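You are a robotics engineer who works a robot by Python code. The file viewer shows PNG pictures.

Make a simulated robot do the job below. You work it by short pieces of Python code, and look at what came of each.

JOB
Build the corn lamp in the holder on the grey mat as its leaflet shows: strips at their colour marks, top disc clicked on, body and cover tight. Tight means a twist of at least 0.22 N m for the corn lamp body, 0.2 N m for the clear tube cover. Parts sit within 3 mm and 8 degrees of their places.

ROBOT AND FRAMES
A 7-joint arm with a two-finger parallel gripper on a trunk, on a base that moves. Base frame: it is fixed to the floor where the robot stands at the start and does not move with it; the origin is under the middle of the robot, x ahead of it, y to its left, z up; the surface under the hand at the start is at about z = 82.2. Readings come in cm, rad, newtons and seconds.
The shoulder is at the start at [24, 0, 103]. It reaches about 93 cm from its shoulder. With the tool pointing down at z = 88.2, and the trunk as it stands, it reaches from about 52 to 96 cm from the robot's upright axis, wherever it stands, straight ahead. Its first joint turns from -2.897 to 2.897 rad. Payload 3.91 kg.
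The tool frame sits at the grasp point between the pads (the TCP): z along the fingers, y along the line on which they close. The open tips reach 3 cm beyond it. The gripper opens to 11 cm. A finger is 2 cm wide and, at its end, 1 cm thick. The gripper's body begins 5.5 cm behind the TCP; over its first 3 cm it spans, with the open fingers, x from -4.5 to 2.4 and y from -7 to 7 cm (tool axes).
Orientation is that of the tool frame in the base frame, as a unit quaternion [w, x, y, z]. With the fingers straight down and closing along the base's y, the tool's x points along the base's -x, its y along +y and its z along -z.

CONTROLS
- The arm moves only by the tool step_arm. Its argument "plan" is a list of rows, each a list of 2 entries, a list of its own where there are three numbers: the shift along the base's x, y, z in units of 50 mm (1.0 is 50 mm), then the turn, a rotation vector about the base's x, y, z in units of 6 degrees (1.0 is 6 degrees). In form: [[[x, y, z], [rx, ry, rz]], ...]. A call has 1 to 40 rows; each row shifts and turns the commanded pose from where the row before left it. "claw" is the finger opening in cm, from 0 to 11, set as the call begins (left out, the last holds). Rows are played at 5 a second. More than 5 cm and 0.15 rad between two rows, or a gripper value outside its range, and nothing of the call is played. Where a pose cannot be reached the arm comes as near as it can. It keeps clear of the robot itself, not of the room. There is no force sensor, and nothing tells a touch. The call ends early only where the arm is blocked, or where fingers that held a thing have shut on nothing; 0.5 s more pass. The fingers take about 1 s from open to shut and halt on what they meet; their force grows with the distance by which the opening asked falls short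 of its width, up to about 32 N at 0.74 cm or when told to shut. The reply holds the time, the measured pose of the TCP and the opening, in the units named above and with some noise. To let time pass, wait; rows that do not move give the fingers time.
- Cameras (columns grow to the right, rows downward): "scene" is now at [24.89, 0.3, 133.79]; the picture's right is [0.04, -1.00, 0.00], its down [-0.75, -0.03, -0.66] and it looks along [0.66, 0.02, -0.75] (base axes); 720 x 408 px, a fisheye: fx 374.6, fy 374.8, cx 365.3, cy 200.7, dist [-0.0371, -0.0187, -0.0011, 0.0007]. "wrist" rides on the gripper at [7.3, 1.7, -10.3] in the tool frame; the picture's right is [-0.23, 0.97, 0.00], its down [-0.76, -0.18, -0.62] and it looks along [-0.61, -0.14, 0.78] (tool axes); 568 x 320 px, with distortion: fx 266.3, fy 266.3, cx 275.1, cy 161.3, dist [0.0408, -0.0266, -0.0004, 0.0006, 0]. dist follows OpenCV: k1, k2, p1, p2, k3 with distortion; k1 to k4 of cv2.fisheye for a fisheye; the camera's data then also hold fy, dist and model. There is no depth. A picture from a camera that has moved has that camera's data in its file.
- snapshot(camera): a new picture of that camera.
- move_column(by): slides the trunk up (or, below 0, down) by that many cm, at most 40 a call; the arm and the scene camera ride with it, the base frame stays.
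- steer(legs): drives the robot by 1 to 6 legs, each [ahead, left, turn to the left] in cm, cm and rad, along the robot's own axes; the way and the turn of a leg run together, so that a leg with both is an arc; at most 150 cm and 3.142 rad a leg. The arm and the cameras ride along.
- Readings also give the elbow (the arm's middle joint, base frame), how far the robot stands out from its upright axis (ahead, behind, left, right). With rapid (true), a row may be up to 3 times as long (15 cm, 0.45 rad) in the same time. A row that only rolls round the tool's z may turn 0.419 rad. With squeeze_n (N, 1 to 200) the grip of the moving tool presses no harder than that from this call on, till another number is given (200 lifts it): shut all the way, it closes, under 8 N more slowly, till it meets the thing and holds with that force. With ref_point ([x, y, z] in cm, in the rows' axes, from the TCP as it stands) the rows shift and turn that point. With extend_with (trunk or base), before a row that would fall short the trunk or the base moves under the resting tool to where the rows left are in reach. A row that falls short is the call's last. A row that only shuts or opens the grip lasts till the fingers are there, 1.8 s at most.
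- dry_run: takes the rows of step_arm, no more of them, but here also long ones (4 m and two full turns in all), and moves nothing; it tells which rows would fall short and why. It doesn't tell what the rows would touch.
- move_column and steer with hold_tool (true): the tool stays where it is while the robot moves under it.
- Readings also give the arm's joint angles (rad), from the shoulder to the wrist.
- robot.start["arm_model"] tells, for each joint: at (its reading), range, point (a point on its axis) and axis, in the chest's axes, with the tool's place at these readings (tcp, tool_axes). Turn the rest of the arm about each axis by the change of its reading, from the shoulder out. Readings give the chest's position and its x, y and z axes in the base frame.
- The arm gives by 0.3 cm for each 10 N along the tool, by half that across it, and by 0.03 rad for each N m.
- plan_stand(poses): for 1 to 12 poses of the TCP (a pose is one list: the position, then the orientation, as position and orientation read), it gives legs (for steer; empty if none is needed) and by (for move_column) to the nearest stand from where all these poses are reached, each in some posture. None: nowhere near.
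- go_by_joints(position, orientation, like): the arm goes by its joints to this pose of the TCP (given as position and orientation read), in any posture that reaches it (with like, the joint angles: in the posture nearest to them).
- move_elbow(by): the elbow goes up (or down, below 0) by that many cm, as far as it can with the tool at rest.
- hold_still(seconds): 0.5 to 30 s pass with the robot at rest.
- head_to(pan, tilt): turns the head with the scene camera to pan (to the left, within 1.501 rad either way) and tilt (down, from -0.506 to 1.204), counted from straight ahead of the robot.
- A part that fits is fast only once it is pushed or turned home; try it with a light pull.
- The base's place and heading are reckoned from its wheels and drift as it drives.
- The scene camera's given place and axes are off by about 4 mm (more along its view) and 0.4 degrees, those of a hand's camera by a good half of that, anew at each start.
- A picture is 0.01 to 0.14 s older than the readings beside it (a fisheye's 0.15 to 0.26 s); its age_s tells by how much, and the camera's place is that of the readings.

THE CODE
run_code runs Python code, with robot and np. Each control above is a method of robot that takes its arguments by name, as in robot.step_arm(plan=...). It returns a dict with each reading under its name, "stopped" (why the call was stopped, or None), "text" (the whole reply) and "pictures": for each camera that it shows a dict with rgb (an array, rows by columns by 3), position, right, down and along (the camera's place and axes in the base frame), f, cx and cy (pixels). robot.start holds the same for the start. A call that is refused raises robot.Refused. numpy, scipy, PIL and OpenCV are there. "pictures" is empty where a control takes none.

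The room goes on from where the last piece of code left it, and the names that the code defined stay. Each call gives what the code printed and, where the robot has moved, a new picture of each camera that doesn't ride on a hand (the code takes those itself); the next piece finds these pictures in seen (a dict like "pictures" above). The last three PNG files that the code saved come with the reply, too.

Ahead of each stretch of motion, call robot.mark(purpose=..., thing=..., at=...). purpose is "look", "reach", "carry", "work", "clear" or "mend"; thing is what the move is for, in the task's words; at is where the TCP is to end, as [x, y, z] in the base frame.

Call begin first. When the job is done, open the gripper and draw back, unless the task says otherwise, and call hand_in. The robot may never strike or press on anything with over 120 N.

Request:
begin()

```text
The code runs in /workdir/runs/start0.
t: 0.0
position: [52.42, -9.36, 111.18]
orientation: [0.0, -0.001, 1.0, 0.0]
opening: 10.99
joint angles: [1.463, 1.869, -0.853, 2.115, -0.895, 1.965, -2.234]
elbow: [30.27, -33.27, 115.7]
trunk travel left (down, up): [-54.5, 13.7]
robot x, y, heading: [-0.21, 0.11, 0.001]
stands out: [57.5, 34.0, 34.0, 40.5]
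chest position: [14.09, 0.06, 103.12]
chest axes: [[1.0, 0.0, 0.0], [0.0, 1.0, 0.0], [0.0, 0.0, 1.0]]
head pan, tilt: [0.037, 0.852]
at 0 s; pictures: scene
```

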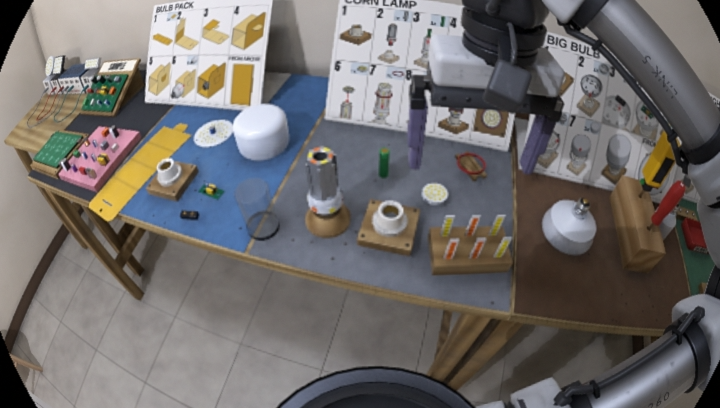

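```python
from PIL import Image
import cv2, pickle
print(robot.start.keys())
print(robot.start['arm_model'])
def save(p,name,scale=2,crop=None):
    im=Image.fromarray(p['rgb'])
    if crop: im=im.crop(crop)
    im=im.resize((int(im.width*scale),int(im.height*scale)),Image.LANCZOS); im.save(name)
s0=robot.snapshot(camera='scene')['pictures']['scene']
w0=robot.snapshot(camera='wrist')['pictures']['wrist']
print({k:v for k,v in s0.items() if k!='rgb'})
print({k:v for k,v in w0.items() if k!='rgb'})
save(s0,'a.png',4,(290,0,560,160)); save(s0,'b.png',4,(220,130,540,300)); save(w0,'c.png',2)
```

```text
dict_keys(['stopped', 'text', 't', 'position', 'orientation', 'opening', 'joint angles', 'elbow', 'trunk travel left (down, up)', 'robot x, y, heading', 'stands out', 'chest position', 'chest axes', 'head pan, tilt', 'pictures', 'arm_model'])
{'at': [1.46206, 1.86995, -0.85434, 2.11621, -0.89518, 1.96454, -2.23472], 'range': [[-2.86234, 2.86234], [-1.15192, 2.16421], [-2.56563, 2.56563], [0.03491, 2.56563], [-2.86234, 2.86234], [-2.00713, 2.00713], [-3.00197, 3.00197]], 'point': [[10.0, 0.0, 10.0], [10.0, 0.0, 0.0], [11.12, -10.26, 3.18], [16.31, -33.23, 12.82], [24.51, -27.22, 19.28], [38.44, -9.41, 28.67], [38.44, -9.41, 21.67]], 'axis': [[0.0, 0.0, -1.0], [-0.9941, -0.1086, 0.0], [0.1038, -0.9499, 0.2947], [-0.677, 0.1496, 0.7206], [0.5691, 0.7273, 0.3837], [-0.7875, 0.6163, 0.0001], [0.0, 0.0, -1.0]], 'slides': [False, False, False, False, False, False, False], 'tcp': [38.44, -9.41, 8.17], 'tool_axes': [[-1.0, 0.0, 0.0], [0.0, 1.0, 0.0], [0.0, 0.0, -1.0]]}
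{'position': array([ 24.89,   0.3 , 133.79]), 'right': array([ 0.0374, -0.9993,  0.    ]), 'down': array([-0.7516, -0.0281, -0.659 ]), 'along': array([ 0.6585,  0.0246, -0.7522]), 'f': 374.6, 'cx': 365.3, 'cy': 200.7, 'fy': 374.8, 'dist': array([-0.0371, -0.0187, -0.0011,  0.0007]), 'model': 'fisheye', 'age_s': 0.202}
{'position': array([ 45.19,  -7.91, 121.57]), 'right': array([2.268e-01, 9.739e-01, 1.000e-04]), 'down': array([ 0.761 , -0.1772,  0.624 ]), 'along': array([ 0.6078, -0.1415, -0.7814]), 'f': 266.3, 'cx': 275.1, 'cy': 161.3, 'fy': 266.3, 'dist': array([ 0.0408, -0.0266, -0.0004,  0.0006,  0.    ]), 'model': 'radial', 'age_s': 0.054}
at 0 s; pictures: a.png, b.png, c.png
```

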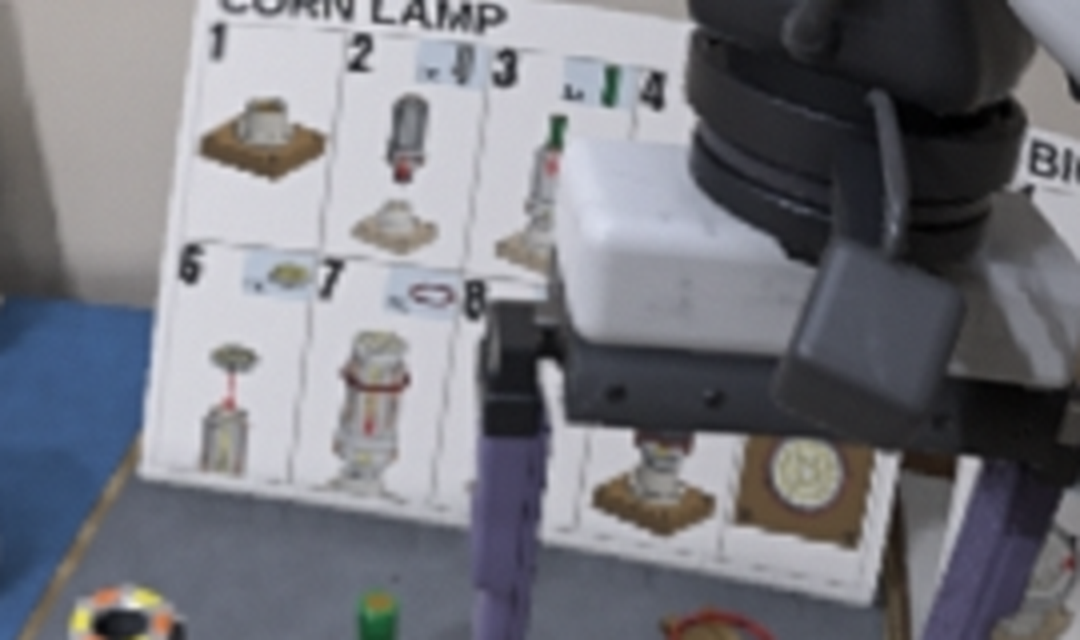

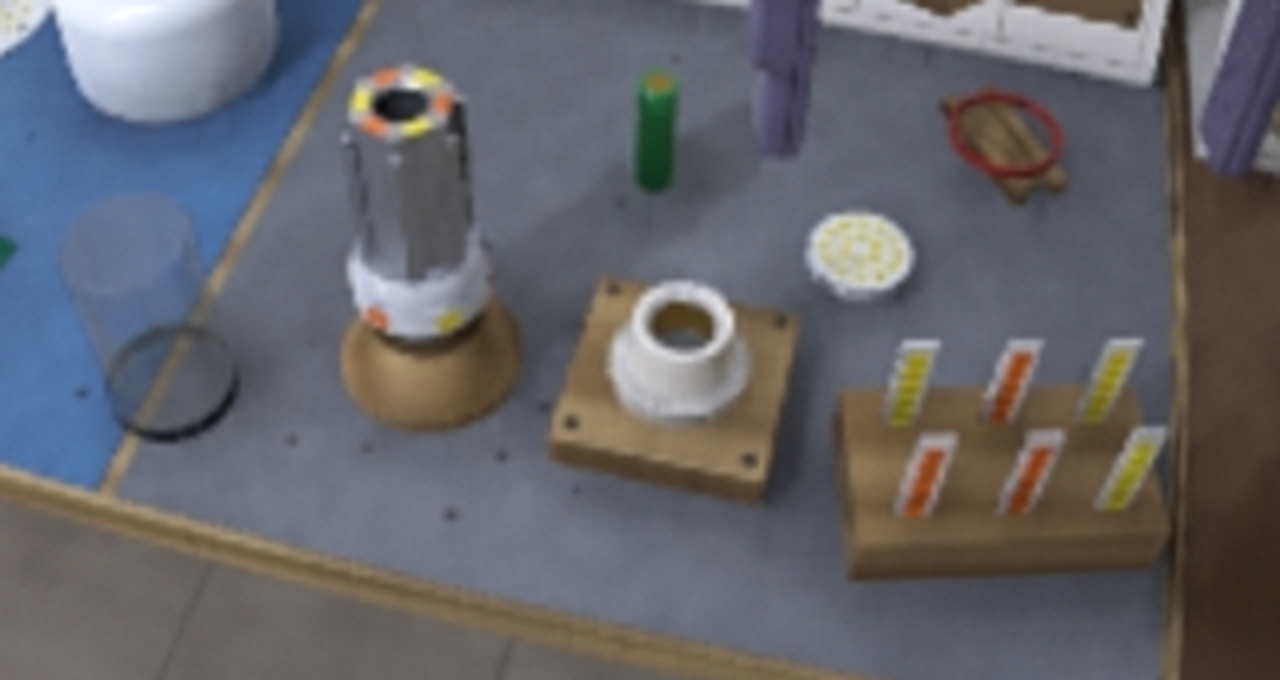

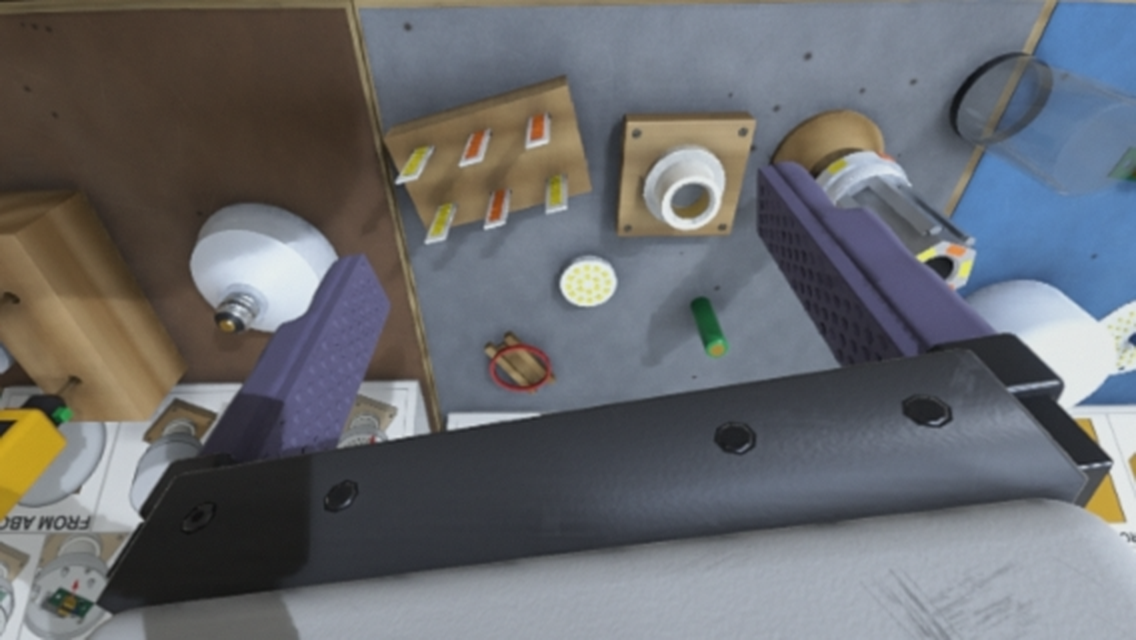

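```python
from scipy.spatial.transform import Rotation as Rot
def Kof(p): return np.array([[p['f'],0,p['cx']],[0,p.get('fy',p['f']),p['cy']],[0,0,1.]])
def Rof(p): return np.array([p['right'],p['down'],p['along']]).T
def ray(p,uv):
    uv=np.array(uv,float).reshape(-1,1,2)
    if p['model']=='fisheye': n=cv2.fisheye.undistortPoints(uv,Kof(p),np.array(p['dist'],float))
    else: n=cv2.undistortPointsIter(uv,Kof(p),np.array(p['dist'],float),None,None,(3,100,1e-9))
    n=n.reshape(-1,2); d=np.c_[n,np.ones(len(n))]@Rof(p).T
    d/=np.linalg.norm(d,axis=1)[:,None]
    return d if len(d)>1 else d[0]
def proj(p,X):
    X=np.array(X,float).reshape(-1,3); c=np.linalg.solve(Rof(p),(X-p['position']).T).T
    if p['model']=='fisheye': u,_=cv2.fisheye.projectPoints(c.reshape(-1,1,3).copy(),np.zeros(3),np.zeros(3),Kof(p),np.array(p['dist'],float))
    else: u,_=cv2.projectPoints(c.reshape(-1,1,3).copy(),np.zeros(3),np.zeros(3),Kof(p),np.array(p['dist'],float))
    u=u.reshape(-1,2); return u if len(u)>1 else u[0]
def onz(p,uv,z):
    d=ray(p,uv); 
    if d.ndim==1: return p['position']+d*(z-p['position'][2])/d[2]
    return p['position']+d*((z-p['position'][2])/d[:,2])[:,None]
def tri(obs):
    A=np.zeros((3,3));b=np.zeros(3)
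    for p,uv in obs:
        d=ray(p,uv);M=np.eye(3)-np.outer(d,d);A+=M;b+=M@p['position']
    X=np.linalg.solve(A,b)
    return X,[np.round(proj(p,X)-uv,1) for p,uv in obs]
def avg(cam,n=6):
    ps=[robot.snapshot(camera=cam)['pictures'][cam] for i in range(n)]
    p=dict(ps[0]); p['rgb']=np.clip(np.mean([q['rgb'].astype(float) for q in ps],0)+.5,0,255).astype(np.uint8)
    for k in ['position','right','down','along']: p[k]=np.mean([q[k] for q in ps],0)
    return p
np.set_printoptions(precision=2,suppress=True,linewidth=150)
s0=avg('scene',8); w0=avg('wrist',8)
def S(x,y): return (220+x/4-.5,130+y/4-.5)
def W(x,y): return (x/2-.5,y/2-.5)
for n,a,b in [('holder top',S(682,318),W(690,202)),('disc',S(860,250),W(588,283)),('driver top',S(658,82),W(717,349)),('ring',S(1005,133),W(521,367)),('body top',S(402,102),W(936,268)),('tube bot',S(172,382),W(1002,98)),('screw FL',S(571,423),W(743,131)),('screw FR',S(749,460),W(637,133)),('screw BR',S(780,321),W(627,226)),('strip',S(937,436),W(537,147))]:
    print(n,*tri([(s0,a),(w0,b)]))
save(s0,'a.png',5,(310,0,530,160))
```

```text
holder top [63.24 -2.3  88.01] [array([0.6, 0.6]), array([0.8, 0.5])]
disc [ 70.48 -10.56  84.57] [array([0.3, 0.2]), array([0.4, 0.2])]
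driver top [76.3  -1.24 88.99] [array([0.3, 0.6]), array([0.6, 0.6])]
ring [ 77.15 -18.14  86.05] [array([0.2, 0.1]), array([0.2, 0.1])]
body top [64.89  8.31 97.67] [array([0.3, 0.9]), array([0.9, 1. ])]
tube bot [63.12 19.82 82.77] [array([0.2, 0.3]), array([0.4, 0.3])]
screw FL [60.63  2.1  84.37] [array([0.2, 0.2]), array([0.3, 0.2])]
screw FR [58.98 -5.06 84.5 ] [array([-0., -0.]), array([-0.1, -0. ])]
screw BR [65.61 -6.63 85.2 ] [array([0.5, 0.4]), array([0.7, 0.3])]
strip [ 56.38 -11.42  90.01] [array([-0.2, -0.1]), array([-0.3, -0.1])]
at 0 s; pictures: a.png
```

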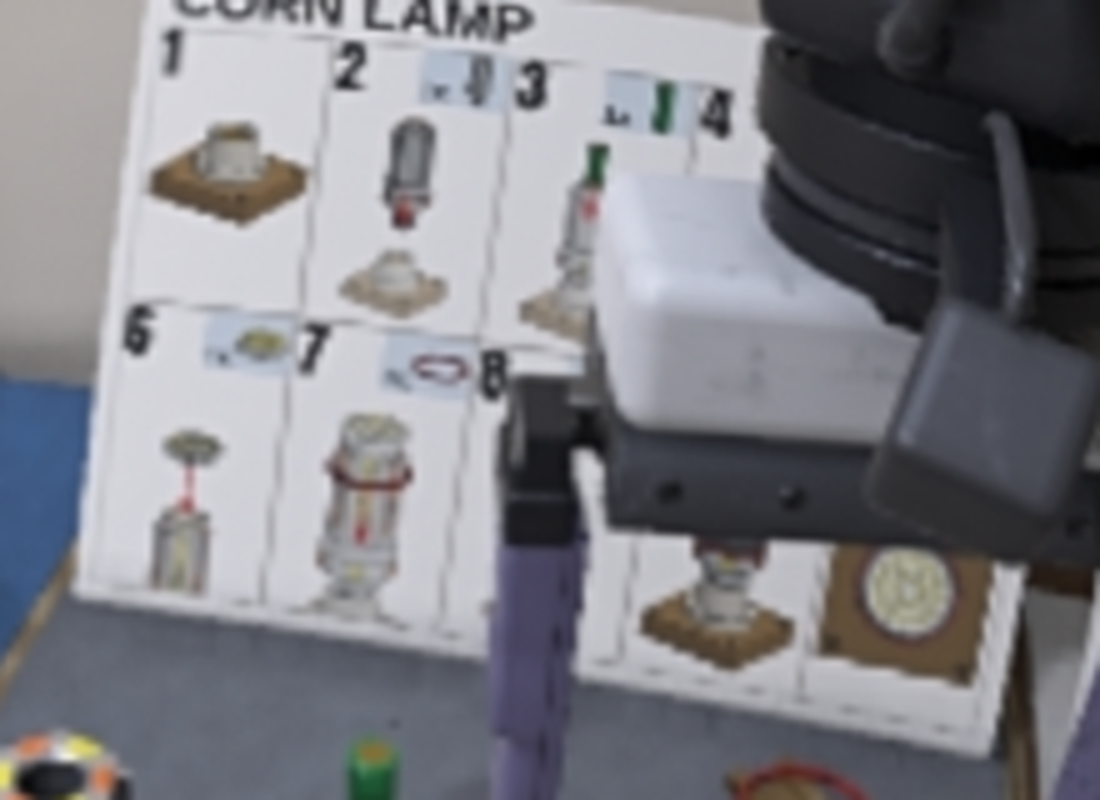

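```python
def zoom(p,box,scale,name=None,grid=10,gamma=1.0,pts=None,interp=cv2.INTER_CUBIC):
    x0,y0,x1,y1=[int(v) for v in box]
    H,Wd=p['rgb'].shape[:2]; x0=max(x0,0);y0=max(y0,0);x1=min(x1,Wd);y1=min(y1,H)
    a=p['rgb'][y0:y1,x0:x1]
    if gamma!=1: a=(255*(a/255.)**gamma).astype(np.uint8)
    a=cv2.resize(a,None,fx=scale,fy=scale,interpolation=interp).copy()
    if grid:
        for x in range((x0//grid+1)*grid,x1,grid):
            X=int((x-x0+.5)*scale); cv2.line(a,(X,0),(X,8),(255,255,0),1); cv2.line(a,(X,a.shape[0]-8),(X,a.shape[0]),(255,255,0),1); cv2.putText(a,str(x),(X-12,20),0,.38,(255,255,0),1)
        for y in range((y0//grid+1)*grid,y1,grid):
            Y=int((y-y0+.5)*scale); cv2.line(a,(0,Y),(8,Y),(255,255,0),1); cv2.line(a,(a.shape[1]-8,Y),(a.shape[1],Y),(255,255,0),1); cv2.putText(a,str(y),(10,Y+4),0,.38,(255,255,0),1)
    if pts is not None:
        for u in np.array(pts).reshape(-1,2):
            if np.all(np.abs(u)<5000): cv2.circle(a,(int((u[0]-x0+.5)*scale),int((u[1]-y0+.5)*scale)),1,(255,0,255),-1)
    if name: Image.fromarray(a).save(name)
    return a
zoom(s0,(290,135,370,245),9,'a.png',gamma=.8)
zoom(w0,(380,45,500,155),9,'b.png')
zoom(w0,(185,30,305,130),9,'c.png')
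```

```text
at 0 s; pictures: a.png, b.png, c.png
```

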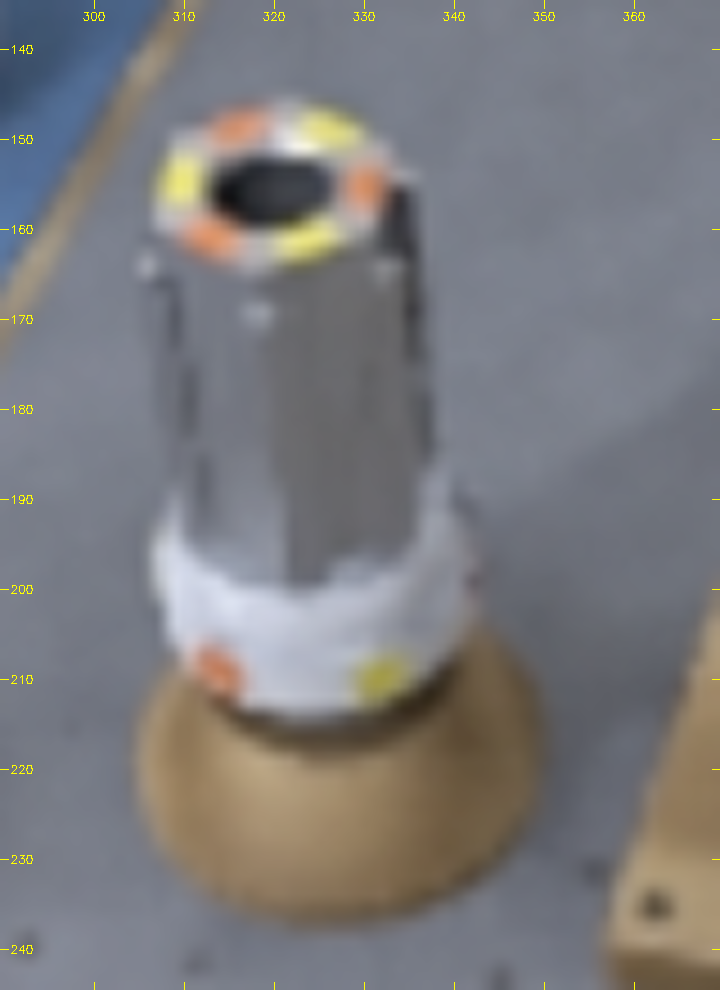

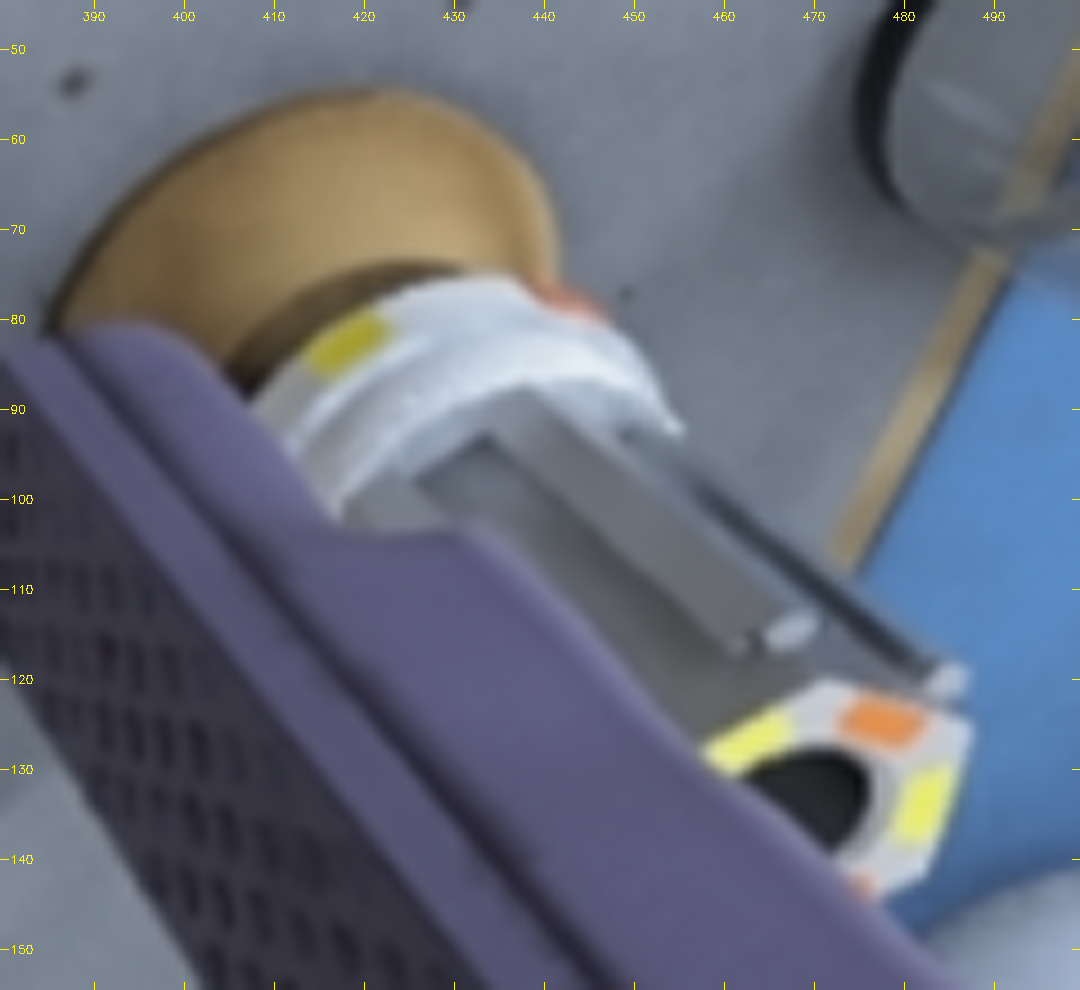

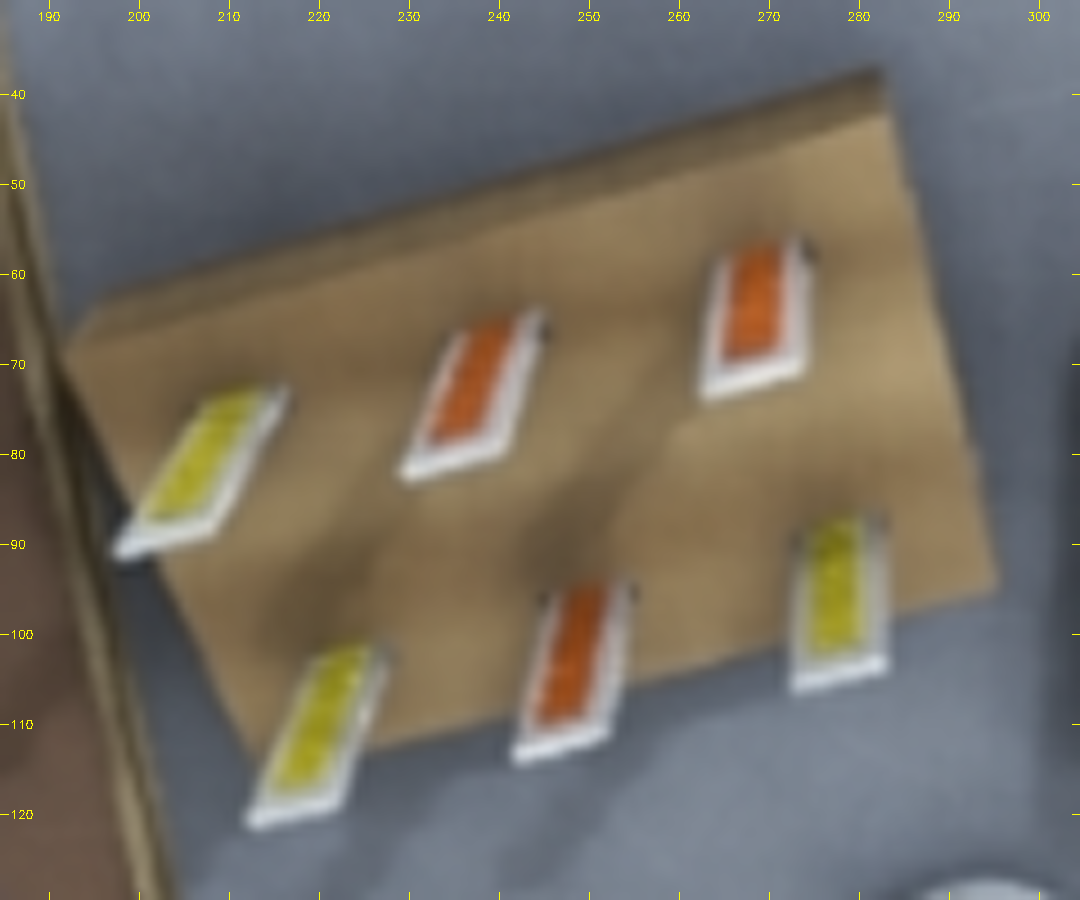

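```python
for a,b in [((313,161),(477.5,124.5)),((309.7,154.7),(482,134)),((323.3,161.3),(462.8,126.8))]:
    print(*tri([(s0,a),(w0,b)]))
m=onz(s0,[(313,161),(309.7,154.7),(316,148.7),(326.3,149.2),(330,155.3),(323.3,161.3)],97.5)
c=m.mean(0);print(c,np.degrees(np.arctan2(*(m-c)[:,[1,0]].T)),np.linalg.norm(m-c,axis=1))
for uv in [(325,119),(508,150)]: print(onz(s0,uv,82.3))
def q2R(q): return Rot.from_quat([q[1],q[2],q[3],q[0]])
def R2q(R): q=R.as_quat(); return [float(q[3]),float(q[0]),float(q[1]),float(q[2])]
R0=Rot.from_matrix(np.diag([-1.,1,-1]))
def RZ(deg,tilt=0): return Rot.from_euler('z',deg,degrees=True)*Rot.from_euler('y',-tilt,degrees=True)*R0
r=robot.snapshot(camera='wrist'); print(r['text']); print(r.keys())
print(robot.dry_run(plan=[[[2.5,3.5,-1],[0,0,0]]])['text'])
```

```text
[64.22  9.33 97.19] [array([0.1, 0.3]), array([0.3, 0.4])]
[65.54 10.01 97.25] [array([0.1, 0.2]), array([0.2, 0.3])]
[64.01  7.78 97.38] [array([0.1, 0.2]), array([0.2, 0.3])]
[65.28  8.47 97.5 ] [ 148.43   88.96   27.97  -32.4   -91.56 -152.88] [1.55 1.49 1.57 1.54 1.52 1.52]
[94.81 12.28 82.3 ]
[ 86.17 -29.26  82.3 ]
taken
dict_keys(['stopped', 'text', 'taken', 'pictures'])
every row is in reach
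at 0 s; pictures: scene
```

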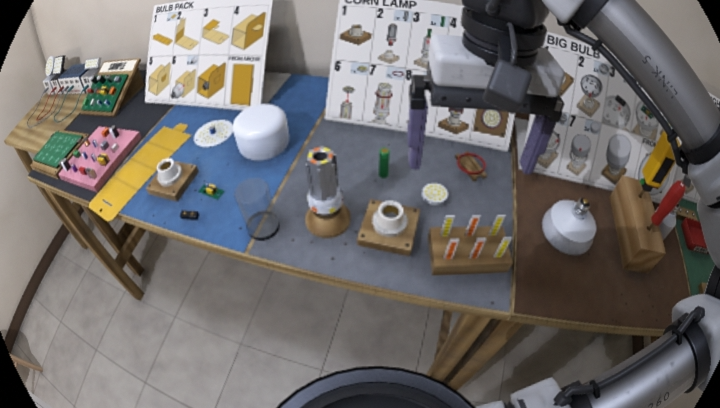

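```python
from scipy.spatial.transform import Slerp
ST={'p':np.array(robot.start['position'],float),'R':q2R(robot.start['orientation']),'last':robot.start}
LOG=[]
def yaw_of(R):
    M=(R*R0.inv()).as_matrix(); return np.degrees(np.arctan2(M[1,0]-M[0,1],M[0,0]+M[1,1]))
def show(r):
    R=q2R(r['orientation'])
    print('t',r['t'],'pos',np.array(r['position']),'cmd',ST['p'],'yaw %.2f'%yaw_of(R),'rot err deg',np.degrees((R*ST['R'].inv()).as_rotvec()),'open',r['opening'],'stopped',r['stopped'])
    print('   j',np.array(r['joint angles']),'trunk',r['trunk travel left (down, up)'],'base',r['robot x, y, heading'])
def play(poses,quiet=False,**kw):
    rows=[];p=ST['p'].copy();R=ST['R']
    for P,Q in poses:
        rows.append([[float(v) for v in (np.array(P)-p)/5],[float(v) for v in np.degrees((Q*R.inv()).as_rotvec())/6]]);p=np.array(P,float);R=Q
    assert len(rows)<=40,len(rows)
    r=robot.step_arm(plan=rows,**kw)
    ST['p']=p;ST['R']=R;ST['last']=r;LOG.append((p,R,{k:v for k,v in r.items() if k!='pictures'}))
    if not quiet or r['stopped']: show(r)
    if r['stopped']: print(r['text'])
    return r
def path(wps,v=3.5,w=0.13,blend=2.0,acc=1.2,vend=None):
    # wps: list of (pos,Rot or None); rounded corners, eased speed
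    P=[ST['p']]+[np.array(a[0],float) for a in wps];Q=[ST['R']]
    for a in wps: Q.append(a[1] if a[1] is not None else Q[-1])
    V=[a[2] if len(a)>2 else v for a in wps]
    L=[max(np.linalg.norm(P[i+1]-P[i]),(Q[i+1]*Q[i].inv()).magnitude()/w*V[i],1e-4) for i in range(len(wps))]
    s=np.r_[0,np.cumsum(L)];sl=Slerp(s,Rot.concatenate(Q));P=np.array(P)
    lin=lambda x:np.array([np.interp(x,s,P[:,k]) for k in range(3)])
    def pos(x):
        for i in range(1,len(s)-1):
            b=min(blend,L[i-1]/2,L[i]/2)
            if abs(x-s[i])<b:
                t=(x-s[i]+b)/(2*b);return (1-t)**2*lin(s[i]-b)+2*t*(1-t)*P[i]+t*t*lin(s[i]+b)
        return lin(x)
    g=np.linspace(0,s[-1],800);vv=np.array([V[min(np.searchsorted(s,x,'right')-1,len(V)-1)] for x in g],float);ds=g[1]
    vv[0]=vv[-1]=0.0
    for i in range(1,800): vv[i]=min(vv[i],np.sqrt(vv[i-1]**2+2*acc*ds))
    for i in range(798,-1,-1): vv[i]=min(vv[i],np.sqrt(vv[i+1]**2+2*acc*ds))
    T=np.r_[0,np.cumsum(2*ds/(vv[1:]+vv[:-1]))];n=max(1,int(np.ceil(T[-1])))
    xs=np.clip(np.interp(np.arange(1,n+1)*T[-1]/n,T,g),0,s[-1])
    return [(pos(x),sl(x)) for x in xs]
def go(wps,v=3.5,w=0.13,blend=2.0,acc=1.2,**kw): return play(path(wps,v,w,blend,acc),**kw)
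def grip(c,**kw): return play([(ST['p'],ST['R'])],claw=c,**kw)
PICS={'s0':s0,'w0':w0}
def shot(name,n=6):
    p=avg('wrist' if name[0]=='w' else 'scene',n);p['cmd']=(ST['p'].copy(),ST['R']);p['read']={k:v for k,v in ST['last'].items() if k!='pictures'};PICS[name]=p;globals()[name]=p;return p
robot.mark(purpose='reach',thing='corn lamp body',at=[65.1,8.5,103.0])
r=go([((65.1,8.5,103.0),RZ(-1.7))],claw=7.5)
shot('s1');shot('w1')
zoom(s1,(310,0,540,165),5,'a.png',grid=0);zoom(w1,(0,0,568,320),2.4,'b.png',grid=50)
```

```text
t 2.5 pos [ 65.11   8.59 102.87] cmd [ 65.1   8.5 103. ] yaw -1.60 rot err deg [0.   0.11 0.1 ] open 7.47 stopped None
   j [ 0.85  1.94 -1.27  1.93 -1.11  1.7  -1.95] trunk [-54.5, 13.7] base [-0.21, 0.11, 0.001]
at 2 s; pictures: scene, a.png, b.png
```

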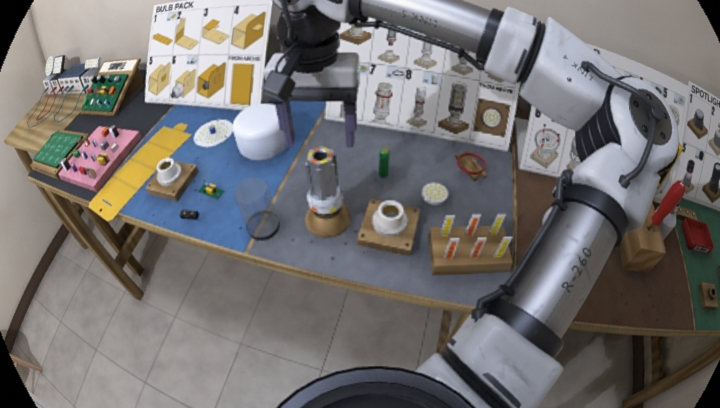

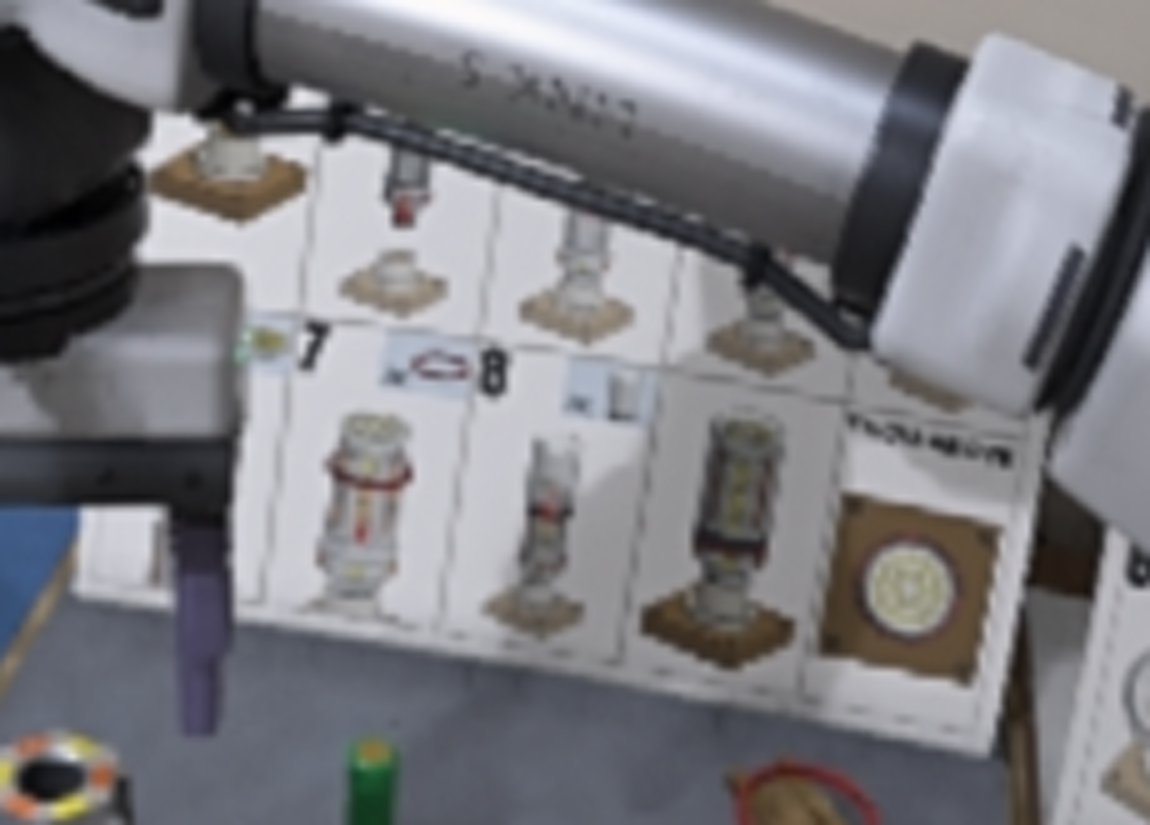

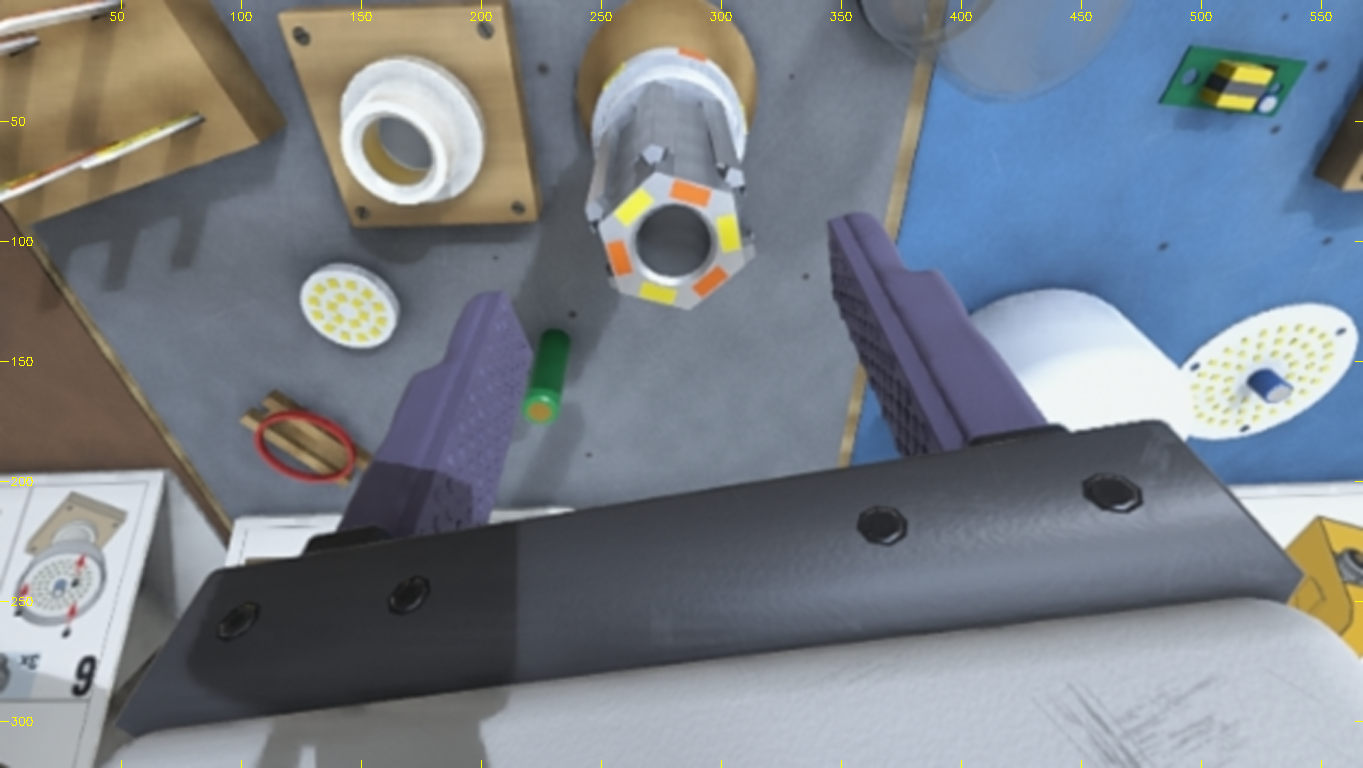

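```python
zoom(w1,(230,10,330,140),9,'a.png');zoom(w1,(110,0,230,105),9,'b.png');zoom(w1,(90,100,250,210),8,'c.png')
```

```text
at 2 s; pictures: a.png, b.png, c.png
```

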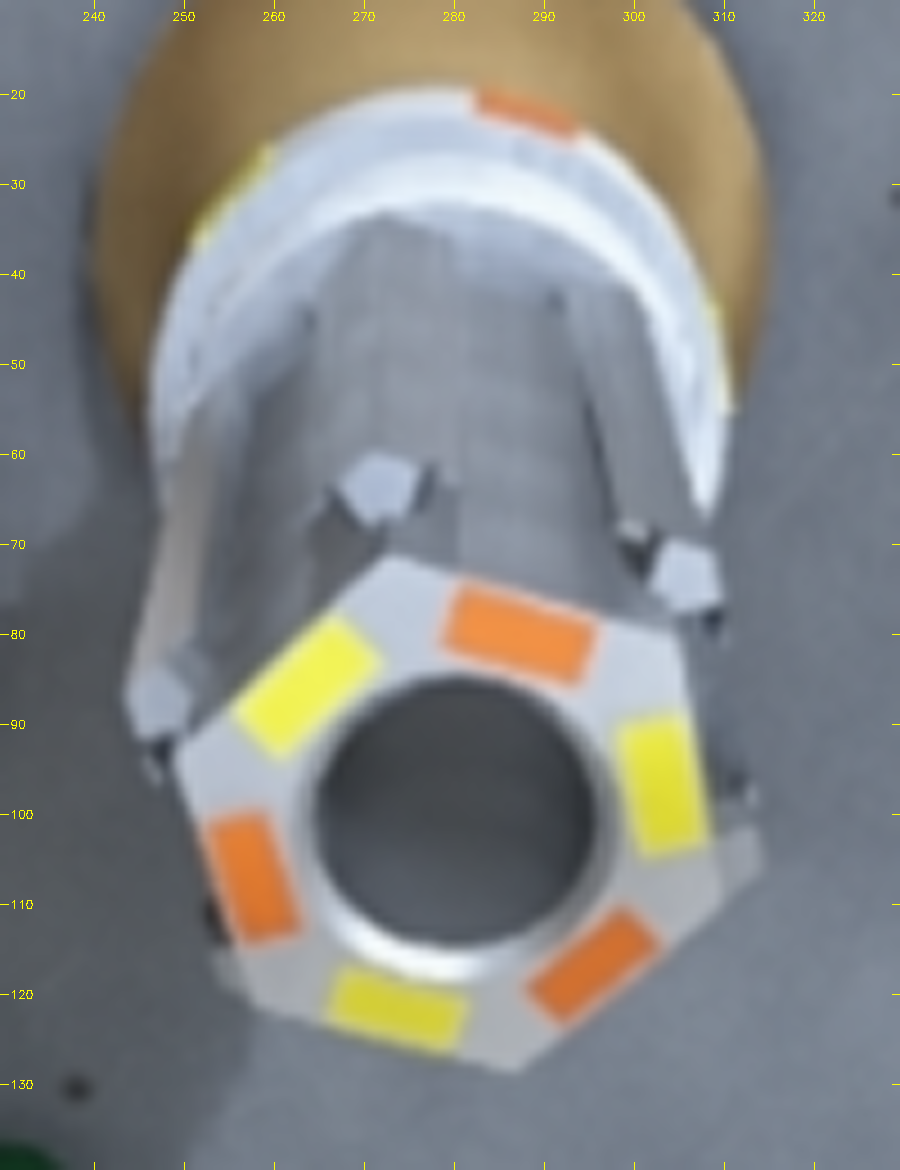

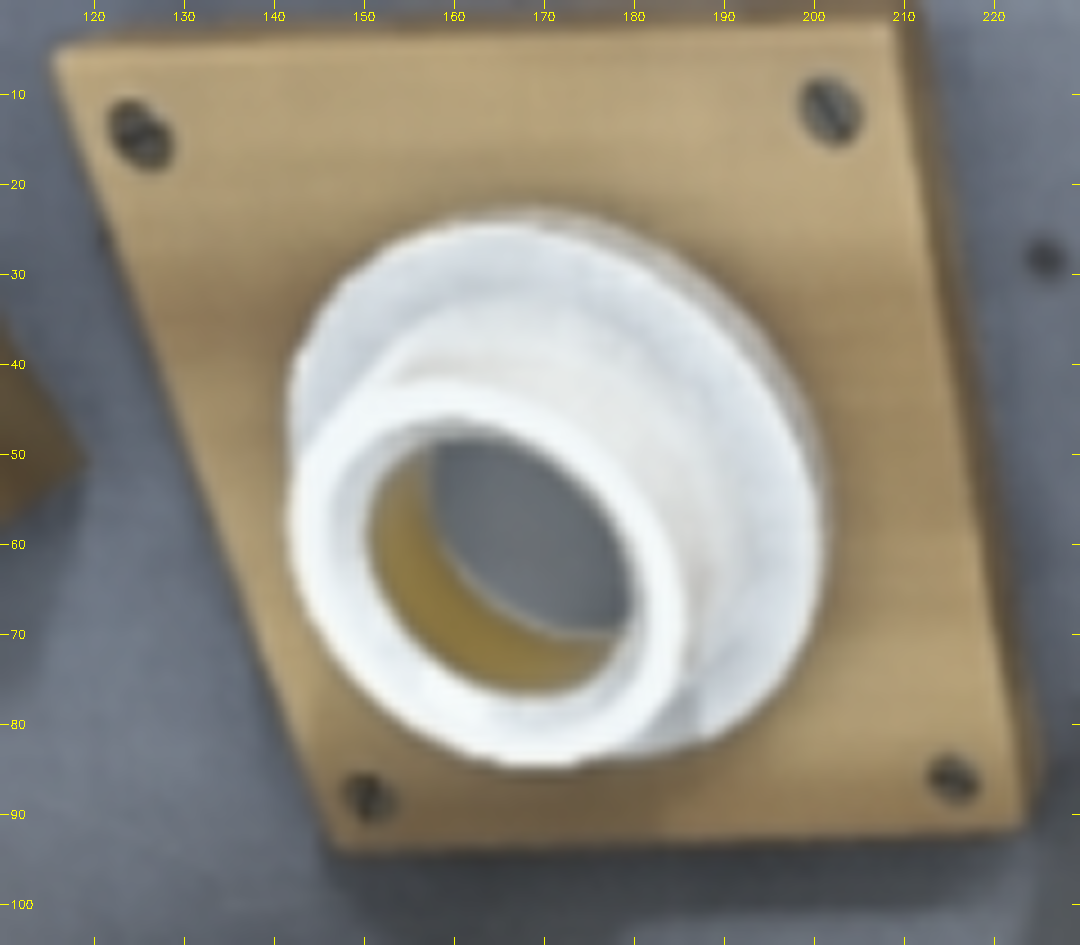

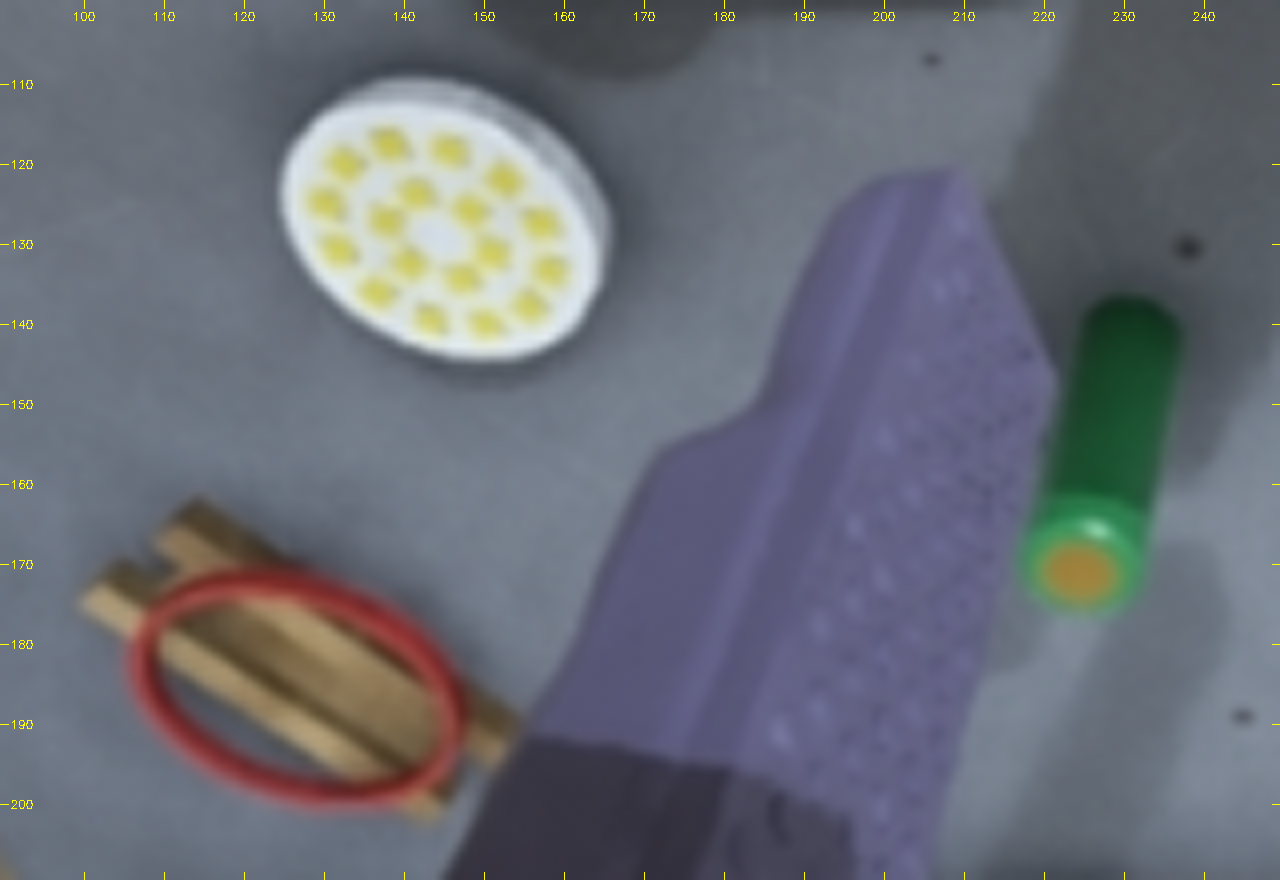

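```python
np.set_printoptions(precision=3)
for i in range(4):
    r=robot.snapshot(camera='wrist');p=r['pictures']['wrist'];print(p['position'],p['right'],p['along'],r['taken'])
def blob(p,uv,rad=4,mode='dark'):
    a=p['rgb'].astype(float)
    f={'dark':-a.mean(2),'yellow':(a[...,0]+a[...,1])/2-a[...,2],'orange':a[...,0]-a[...,2],'bright':a.mean(2)}[mode]
    u=np.array(uv,float);yy,xx=np.mgrid[:f.shape[0],:f.shape[1]]
    for it in range(5):
        d=np.hypot(xx-u[0],yy-u[1]);m=d<=rad;ring=(d>rad)&(d<=rad+1.5)
        bg=np.median(f[ring]);pk=f[m].max();wt=np.clip(f-bg-0.3*(pk-bg),0,0.5*(pk-bg))*m
        u=np.array([(wt*xx).sum(),(wt*yy).sum()])/wt.sum()
    return u
OBS={}
def ob(name,img,uv,rad=None,mode='dark'):
    u=blob(PICS[img],uv,rad,mode) if rad else np.array(uv,float)
    OBS.setdefault(name,{})[img]=u;return u
ob('scFR','w1',(125,14.5),6);ob('scFL','w1',(202,12),6);ob('scBR','w1',(150.6,88),4);ob('scBL','w1',(215.5,86),4)
ob('scFR','w0',W(637,133),3.5);ob('scFL','w0',W(743,131),3.5);ob('scBR','w0',W(627,226),3);ob('scBL','w0',W(723,226),3)
ob('scFR','s0',S(749,460),3);ob('scFL','s0',S(571,423),3);ob('scBR','s0',S(780,321),2.5);ob('scBL','s0',S(614,288),2.5)
ob('d1','w1',(225.6,28.2),4);ob('d1','w0',W(777,108),3);ob('d1','s0',S(502,455),2.5)
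ob('d2','w1',(238,130.4),3.5);ob('d2','w0',W(716,289),2.5);ob('d2','s0',S(623,202),2.5)
ob('d3','w1',(244.8,189),3);ob('d3','w0',W(694,377),2.5);ob('d3','s0',S(677,59),2.5)
ob('drv','w1',(224.5,171),7,'orange');ob('drv','w0',W(717,350),5,'orange');ob('drv','s0',S(658,82),4,'orange')
ob('bm0','w1',(287.3,80),10,'orange');ob('bm0','w0',(477.5,124.5),6,'orange');ob('bm0','s0',(313,161),4,'orange')
ob('bm1','w1',(303.3,97),10,'yellow');ob('bm1','w0',(482,134),6,'yellow');ob('bm1','s0',(309.7,154.7),3.5,'yellow')
ob('bm5','w1',(263.7,86),10,'yellow');ob('bm5','w0',(462.8,126.8),6,'yellow');ob('bm5','s0',(323.3,161.3),4,'yellow')
ob('disc','w1',(144.3,129));ob('disc','w0',W(588,284));
for k,o in OBS.items():
    print(k,*tri([(PICS[i],u) for i,u in o.items() if i[0]=='w']),'| all',*tri([(PICS[i],u) for i,u in o.items()]))
zoom(w1,(170,70,400,230),5,'a.png')
```

```text
[ 57.8   10.28 113.18] [0.255 0.967 0.001] [ 0.6   -0.157 -0.784] 
[ 57.8   10.28 113.18] [0.255 0.967 0.001] [ 0.6   -0.157 -0.784] 
[ 57.8   10.28 113.18] [0.255 0.967 0.001] [ 0.6   -0.157 -0.784] 
[ 57.8   10.28 113.18] [0.255 0.967 0.001] [ 0.6   -0.157 -0.784] 
scFR [59.121 -5.012 84.026] [array([-0. ,  1.3]), array([ 0.3, -0.8])] | all [59.131 -5.039 84.134] [array([-0.7,  1.7]), array([ 0.2, -0.4]), array([-0.5,  0.5])]
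scFL [60.745  2.217 83.979] [array([-0.2,  1.2]), array([ 0.3, -0.8])] | all [60.742  2.182 84.137] [array([-0.9,  1.6]), array([ 0.4, -0.3]), array([-0.5,  0.5])]
scBR [66.326 -6.623 84.036] [array([-0. ,  0.9]), array([ 0.1, -0.7])] | all [66.312 -6.619 84.237] [array([-0.7,  1.5]), array([ 0.3, -0.1]), array([-0.4,  0.8])]
scBL [67.965  0.585 83.986] [array([-0.1,  0.8]), array([ 0.2, -0.6])] | all [67.916  0.587 84.245] [array([-0.6,  1.3]), array([ 0.6, -0. ]), array([-0.2,  0.8])]
d1 [61.482  4.303 82.942] [array([  0.6, -15.1]), array([-3.3, 10.1])] | all [61.536  4.599 81.67 ] [array([  5.3, -17.7]), array([-3.9,  7. ]), array([ 2.9, -3.4])]
d2 [75.362  0.412 81.884] [array([-0.1,  0.8]), array([ 0.1, -0.6])] | all [75.306  0.379 82.079] [array([-0.6,  1.2]), array([ 0.2, -0.2]), array([-0.4,  0.6])]
d3 [86.262 -2.307 81.811] [array([0. , 0.5]), array([-0. , -0.4])] | all [86.201 -2.313 81.978] [array([-0.2,  1. ]), array([ 0.1, -0.1]), array([-0.2,  0.7])]
drv [76.857 -1.152 88.274] [array([-0. ,  0.7]), array([ 0. , -0.5])] | all [76.818 -1.173 88.448] [array([-0.5,  1.4]), array([0.1, 0. ]), array([-0.4,  0.9])]
bm0 [64.186  9.371 97.111] [array([-0.3,  1.4]), array([ 0.4, -0.8])] | all [64.156  9.334 97.246] [array([-0.9,  2. ]), array([ 0.8, -0.3]), array([-0.1,  0.6])]
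bm1 [65.536 10.117 97.075] [array([-0.3,  1.4]), array([ 0.3, -0.8])] | all [65.49  10.057 97.225] [array([-1.1,  2. ]), array([ 0.7, -0.3]), array([-0.3,  0.6])]
bm5 [64.075  7.897 97.206] [array([-0.1,  0.6]), array([ 0.1, -0.4])] | all [64.055  7.84  97.308] [array([-1.1,  1.2]), array([0.1, 0.1]), array([-0.5,  0.5])]
disc [ 71.203 -10.694  83.435] [array([-0. ,  0.7]), array([ 0.1, -0.5])] | all [ 71.203 -10.694  83.435] [array([-0. ,  0.7]), array([ 0.1, -0.5])]
at 2 s; pictures: a.png
```

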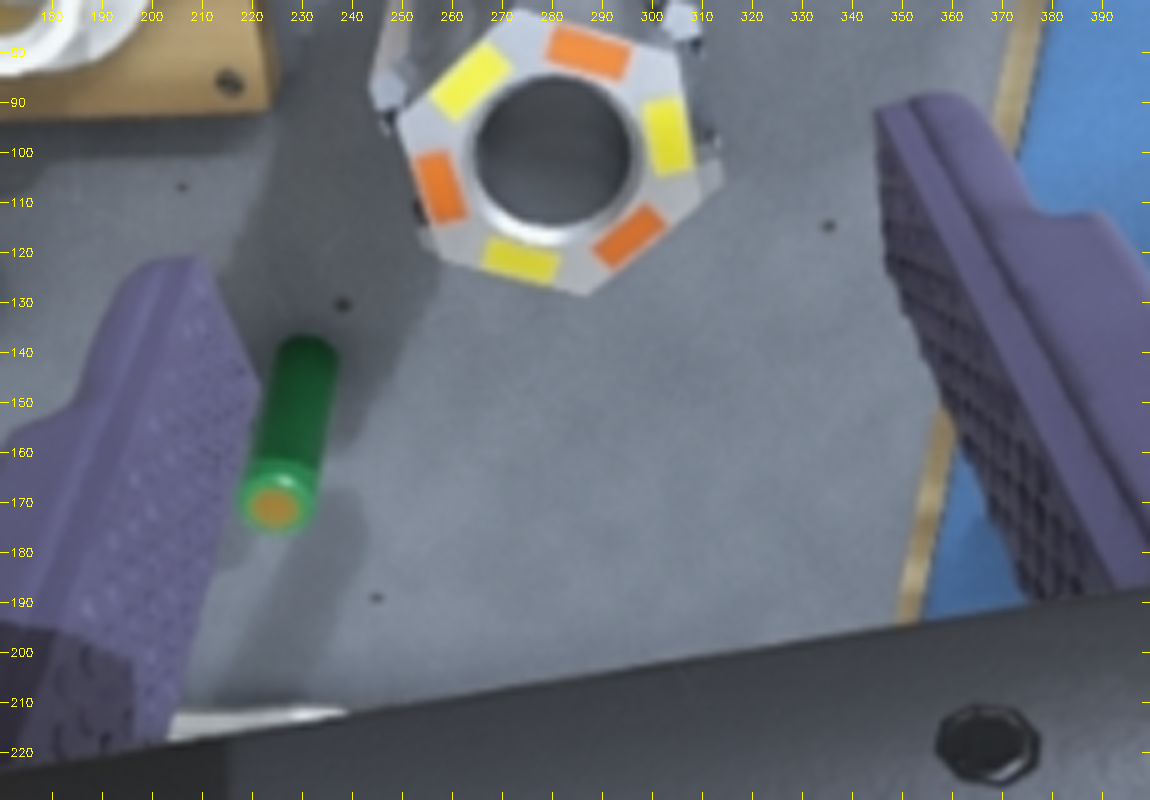

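```python
for p,pos,R in [(w0,np.array([52.53,-9.35,111.29]),R0),(w1,np.array(ST['last']['position']),q2R(ST['last']['orientation']))]:
    print(R.inv().apply(p['position']-pos),'\n',R.inv().as_matrix()@Rof(p))
R=q2R(ST['last']['orientation']);pos=np.array(ST['last']['position'])
T=np.array([[1,-3.75,3],[-1,-3.75,3],[1,3.75,3],[-1,3.75,3]])
u=proj(w1,pos+R.apply(T));print(u)
T0=T.copy();T0[:,1]*=5.5/3.75
u0=proj(w0,np.array([52.53,-9.35,111.29])+R0.apply(T0));print(u0)
a=np.hstack([zoom(w1,(185,110,235,165),10,pts=u),zoom(w1,(330,80,380,135),10,pts=u)])
b=np.hstack([zoom(w0,(155,115,205,170),10,pts=u0),zoom(w0,(365,72,415,127),10,pts=u0)])
Image.fromarray(np.vstack([a,b])).save('a.png')
```

```text
[  7.34   1.44 -10.28] 
 [[-0.227 -0.761 -0.608]
 [ 0.974 -0.177 -0.141]
 [-0.    -0.624  0.781]]
[  7.375   1.484 -10.295] 
 [[-0.228 -0.762 -0.606]
 [ 0.974 -0.179 -0.14 ]
 [-0.002 -0.622  0.783]]
[[209.823 117.374]
 [222.276 145.798]
 [344.876  88.114]
 [347.211 120.958]]
[[181.488 122.011]
 [195.947 149.742]
 [381.259  78.957]
 [380.567 113.293]]
at 2 s; pictures: a.png
```

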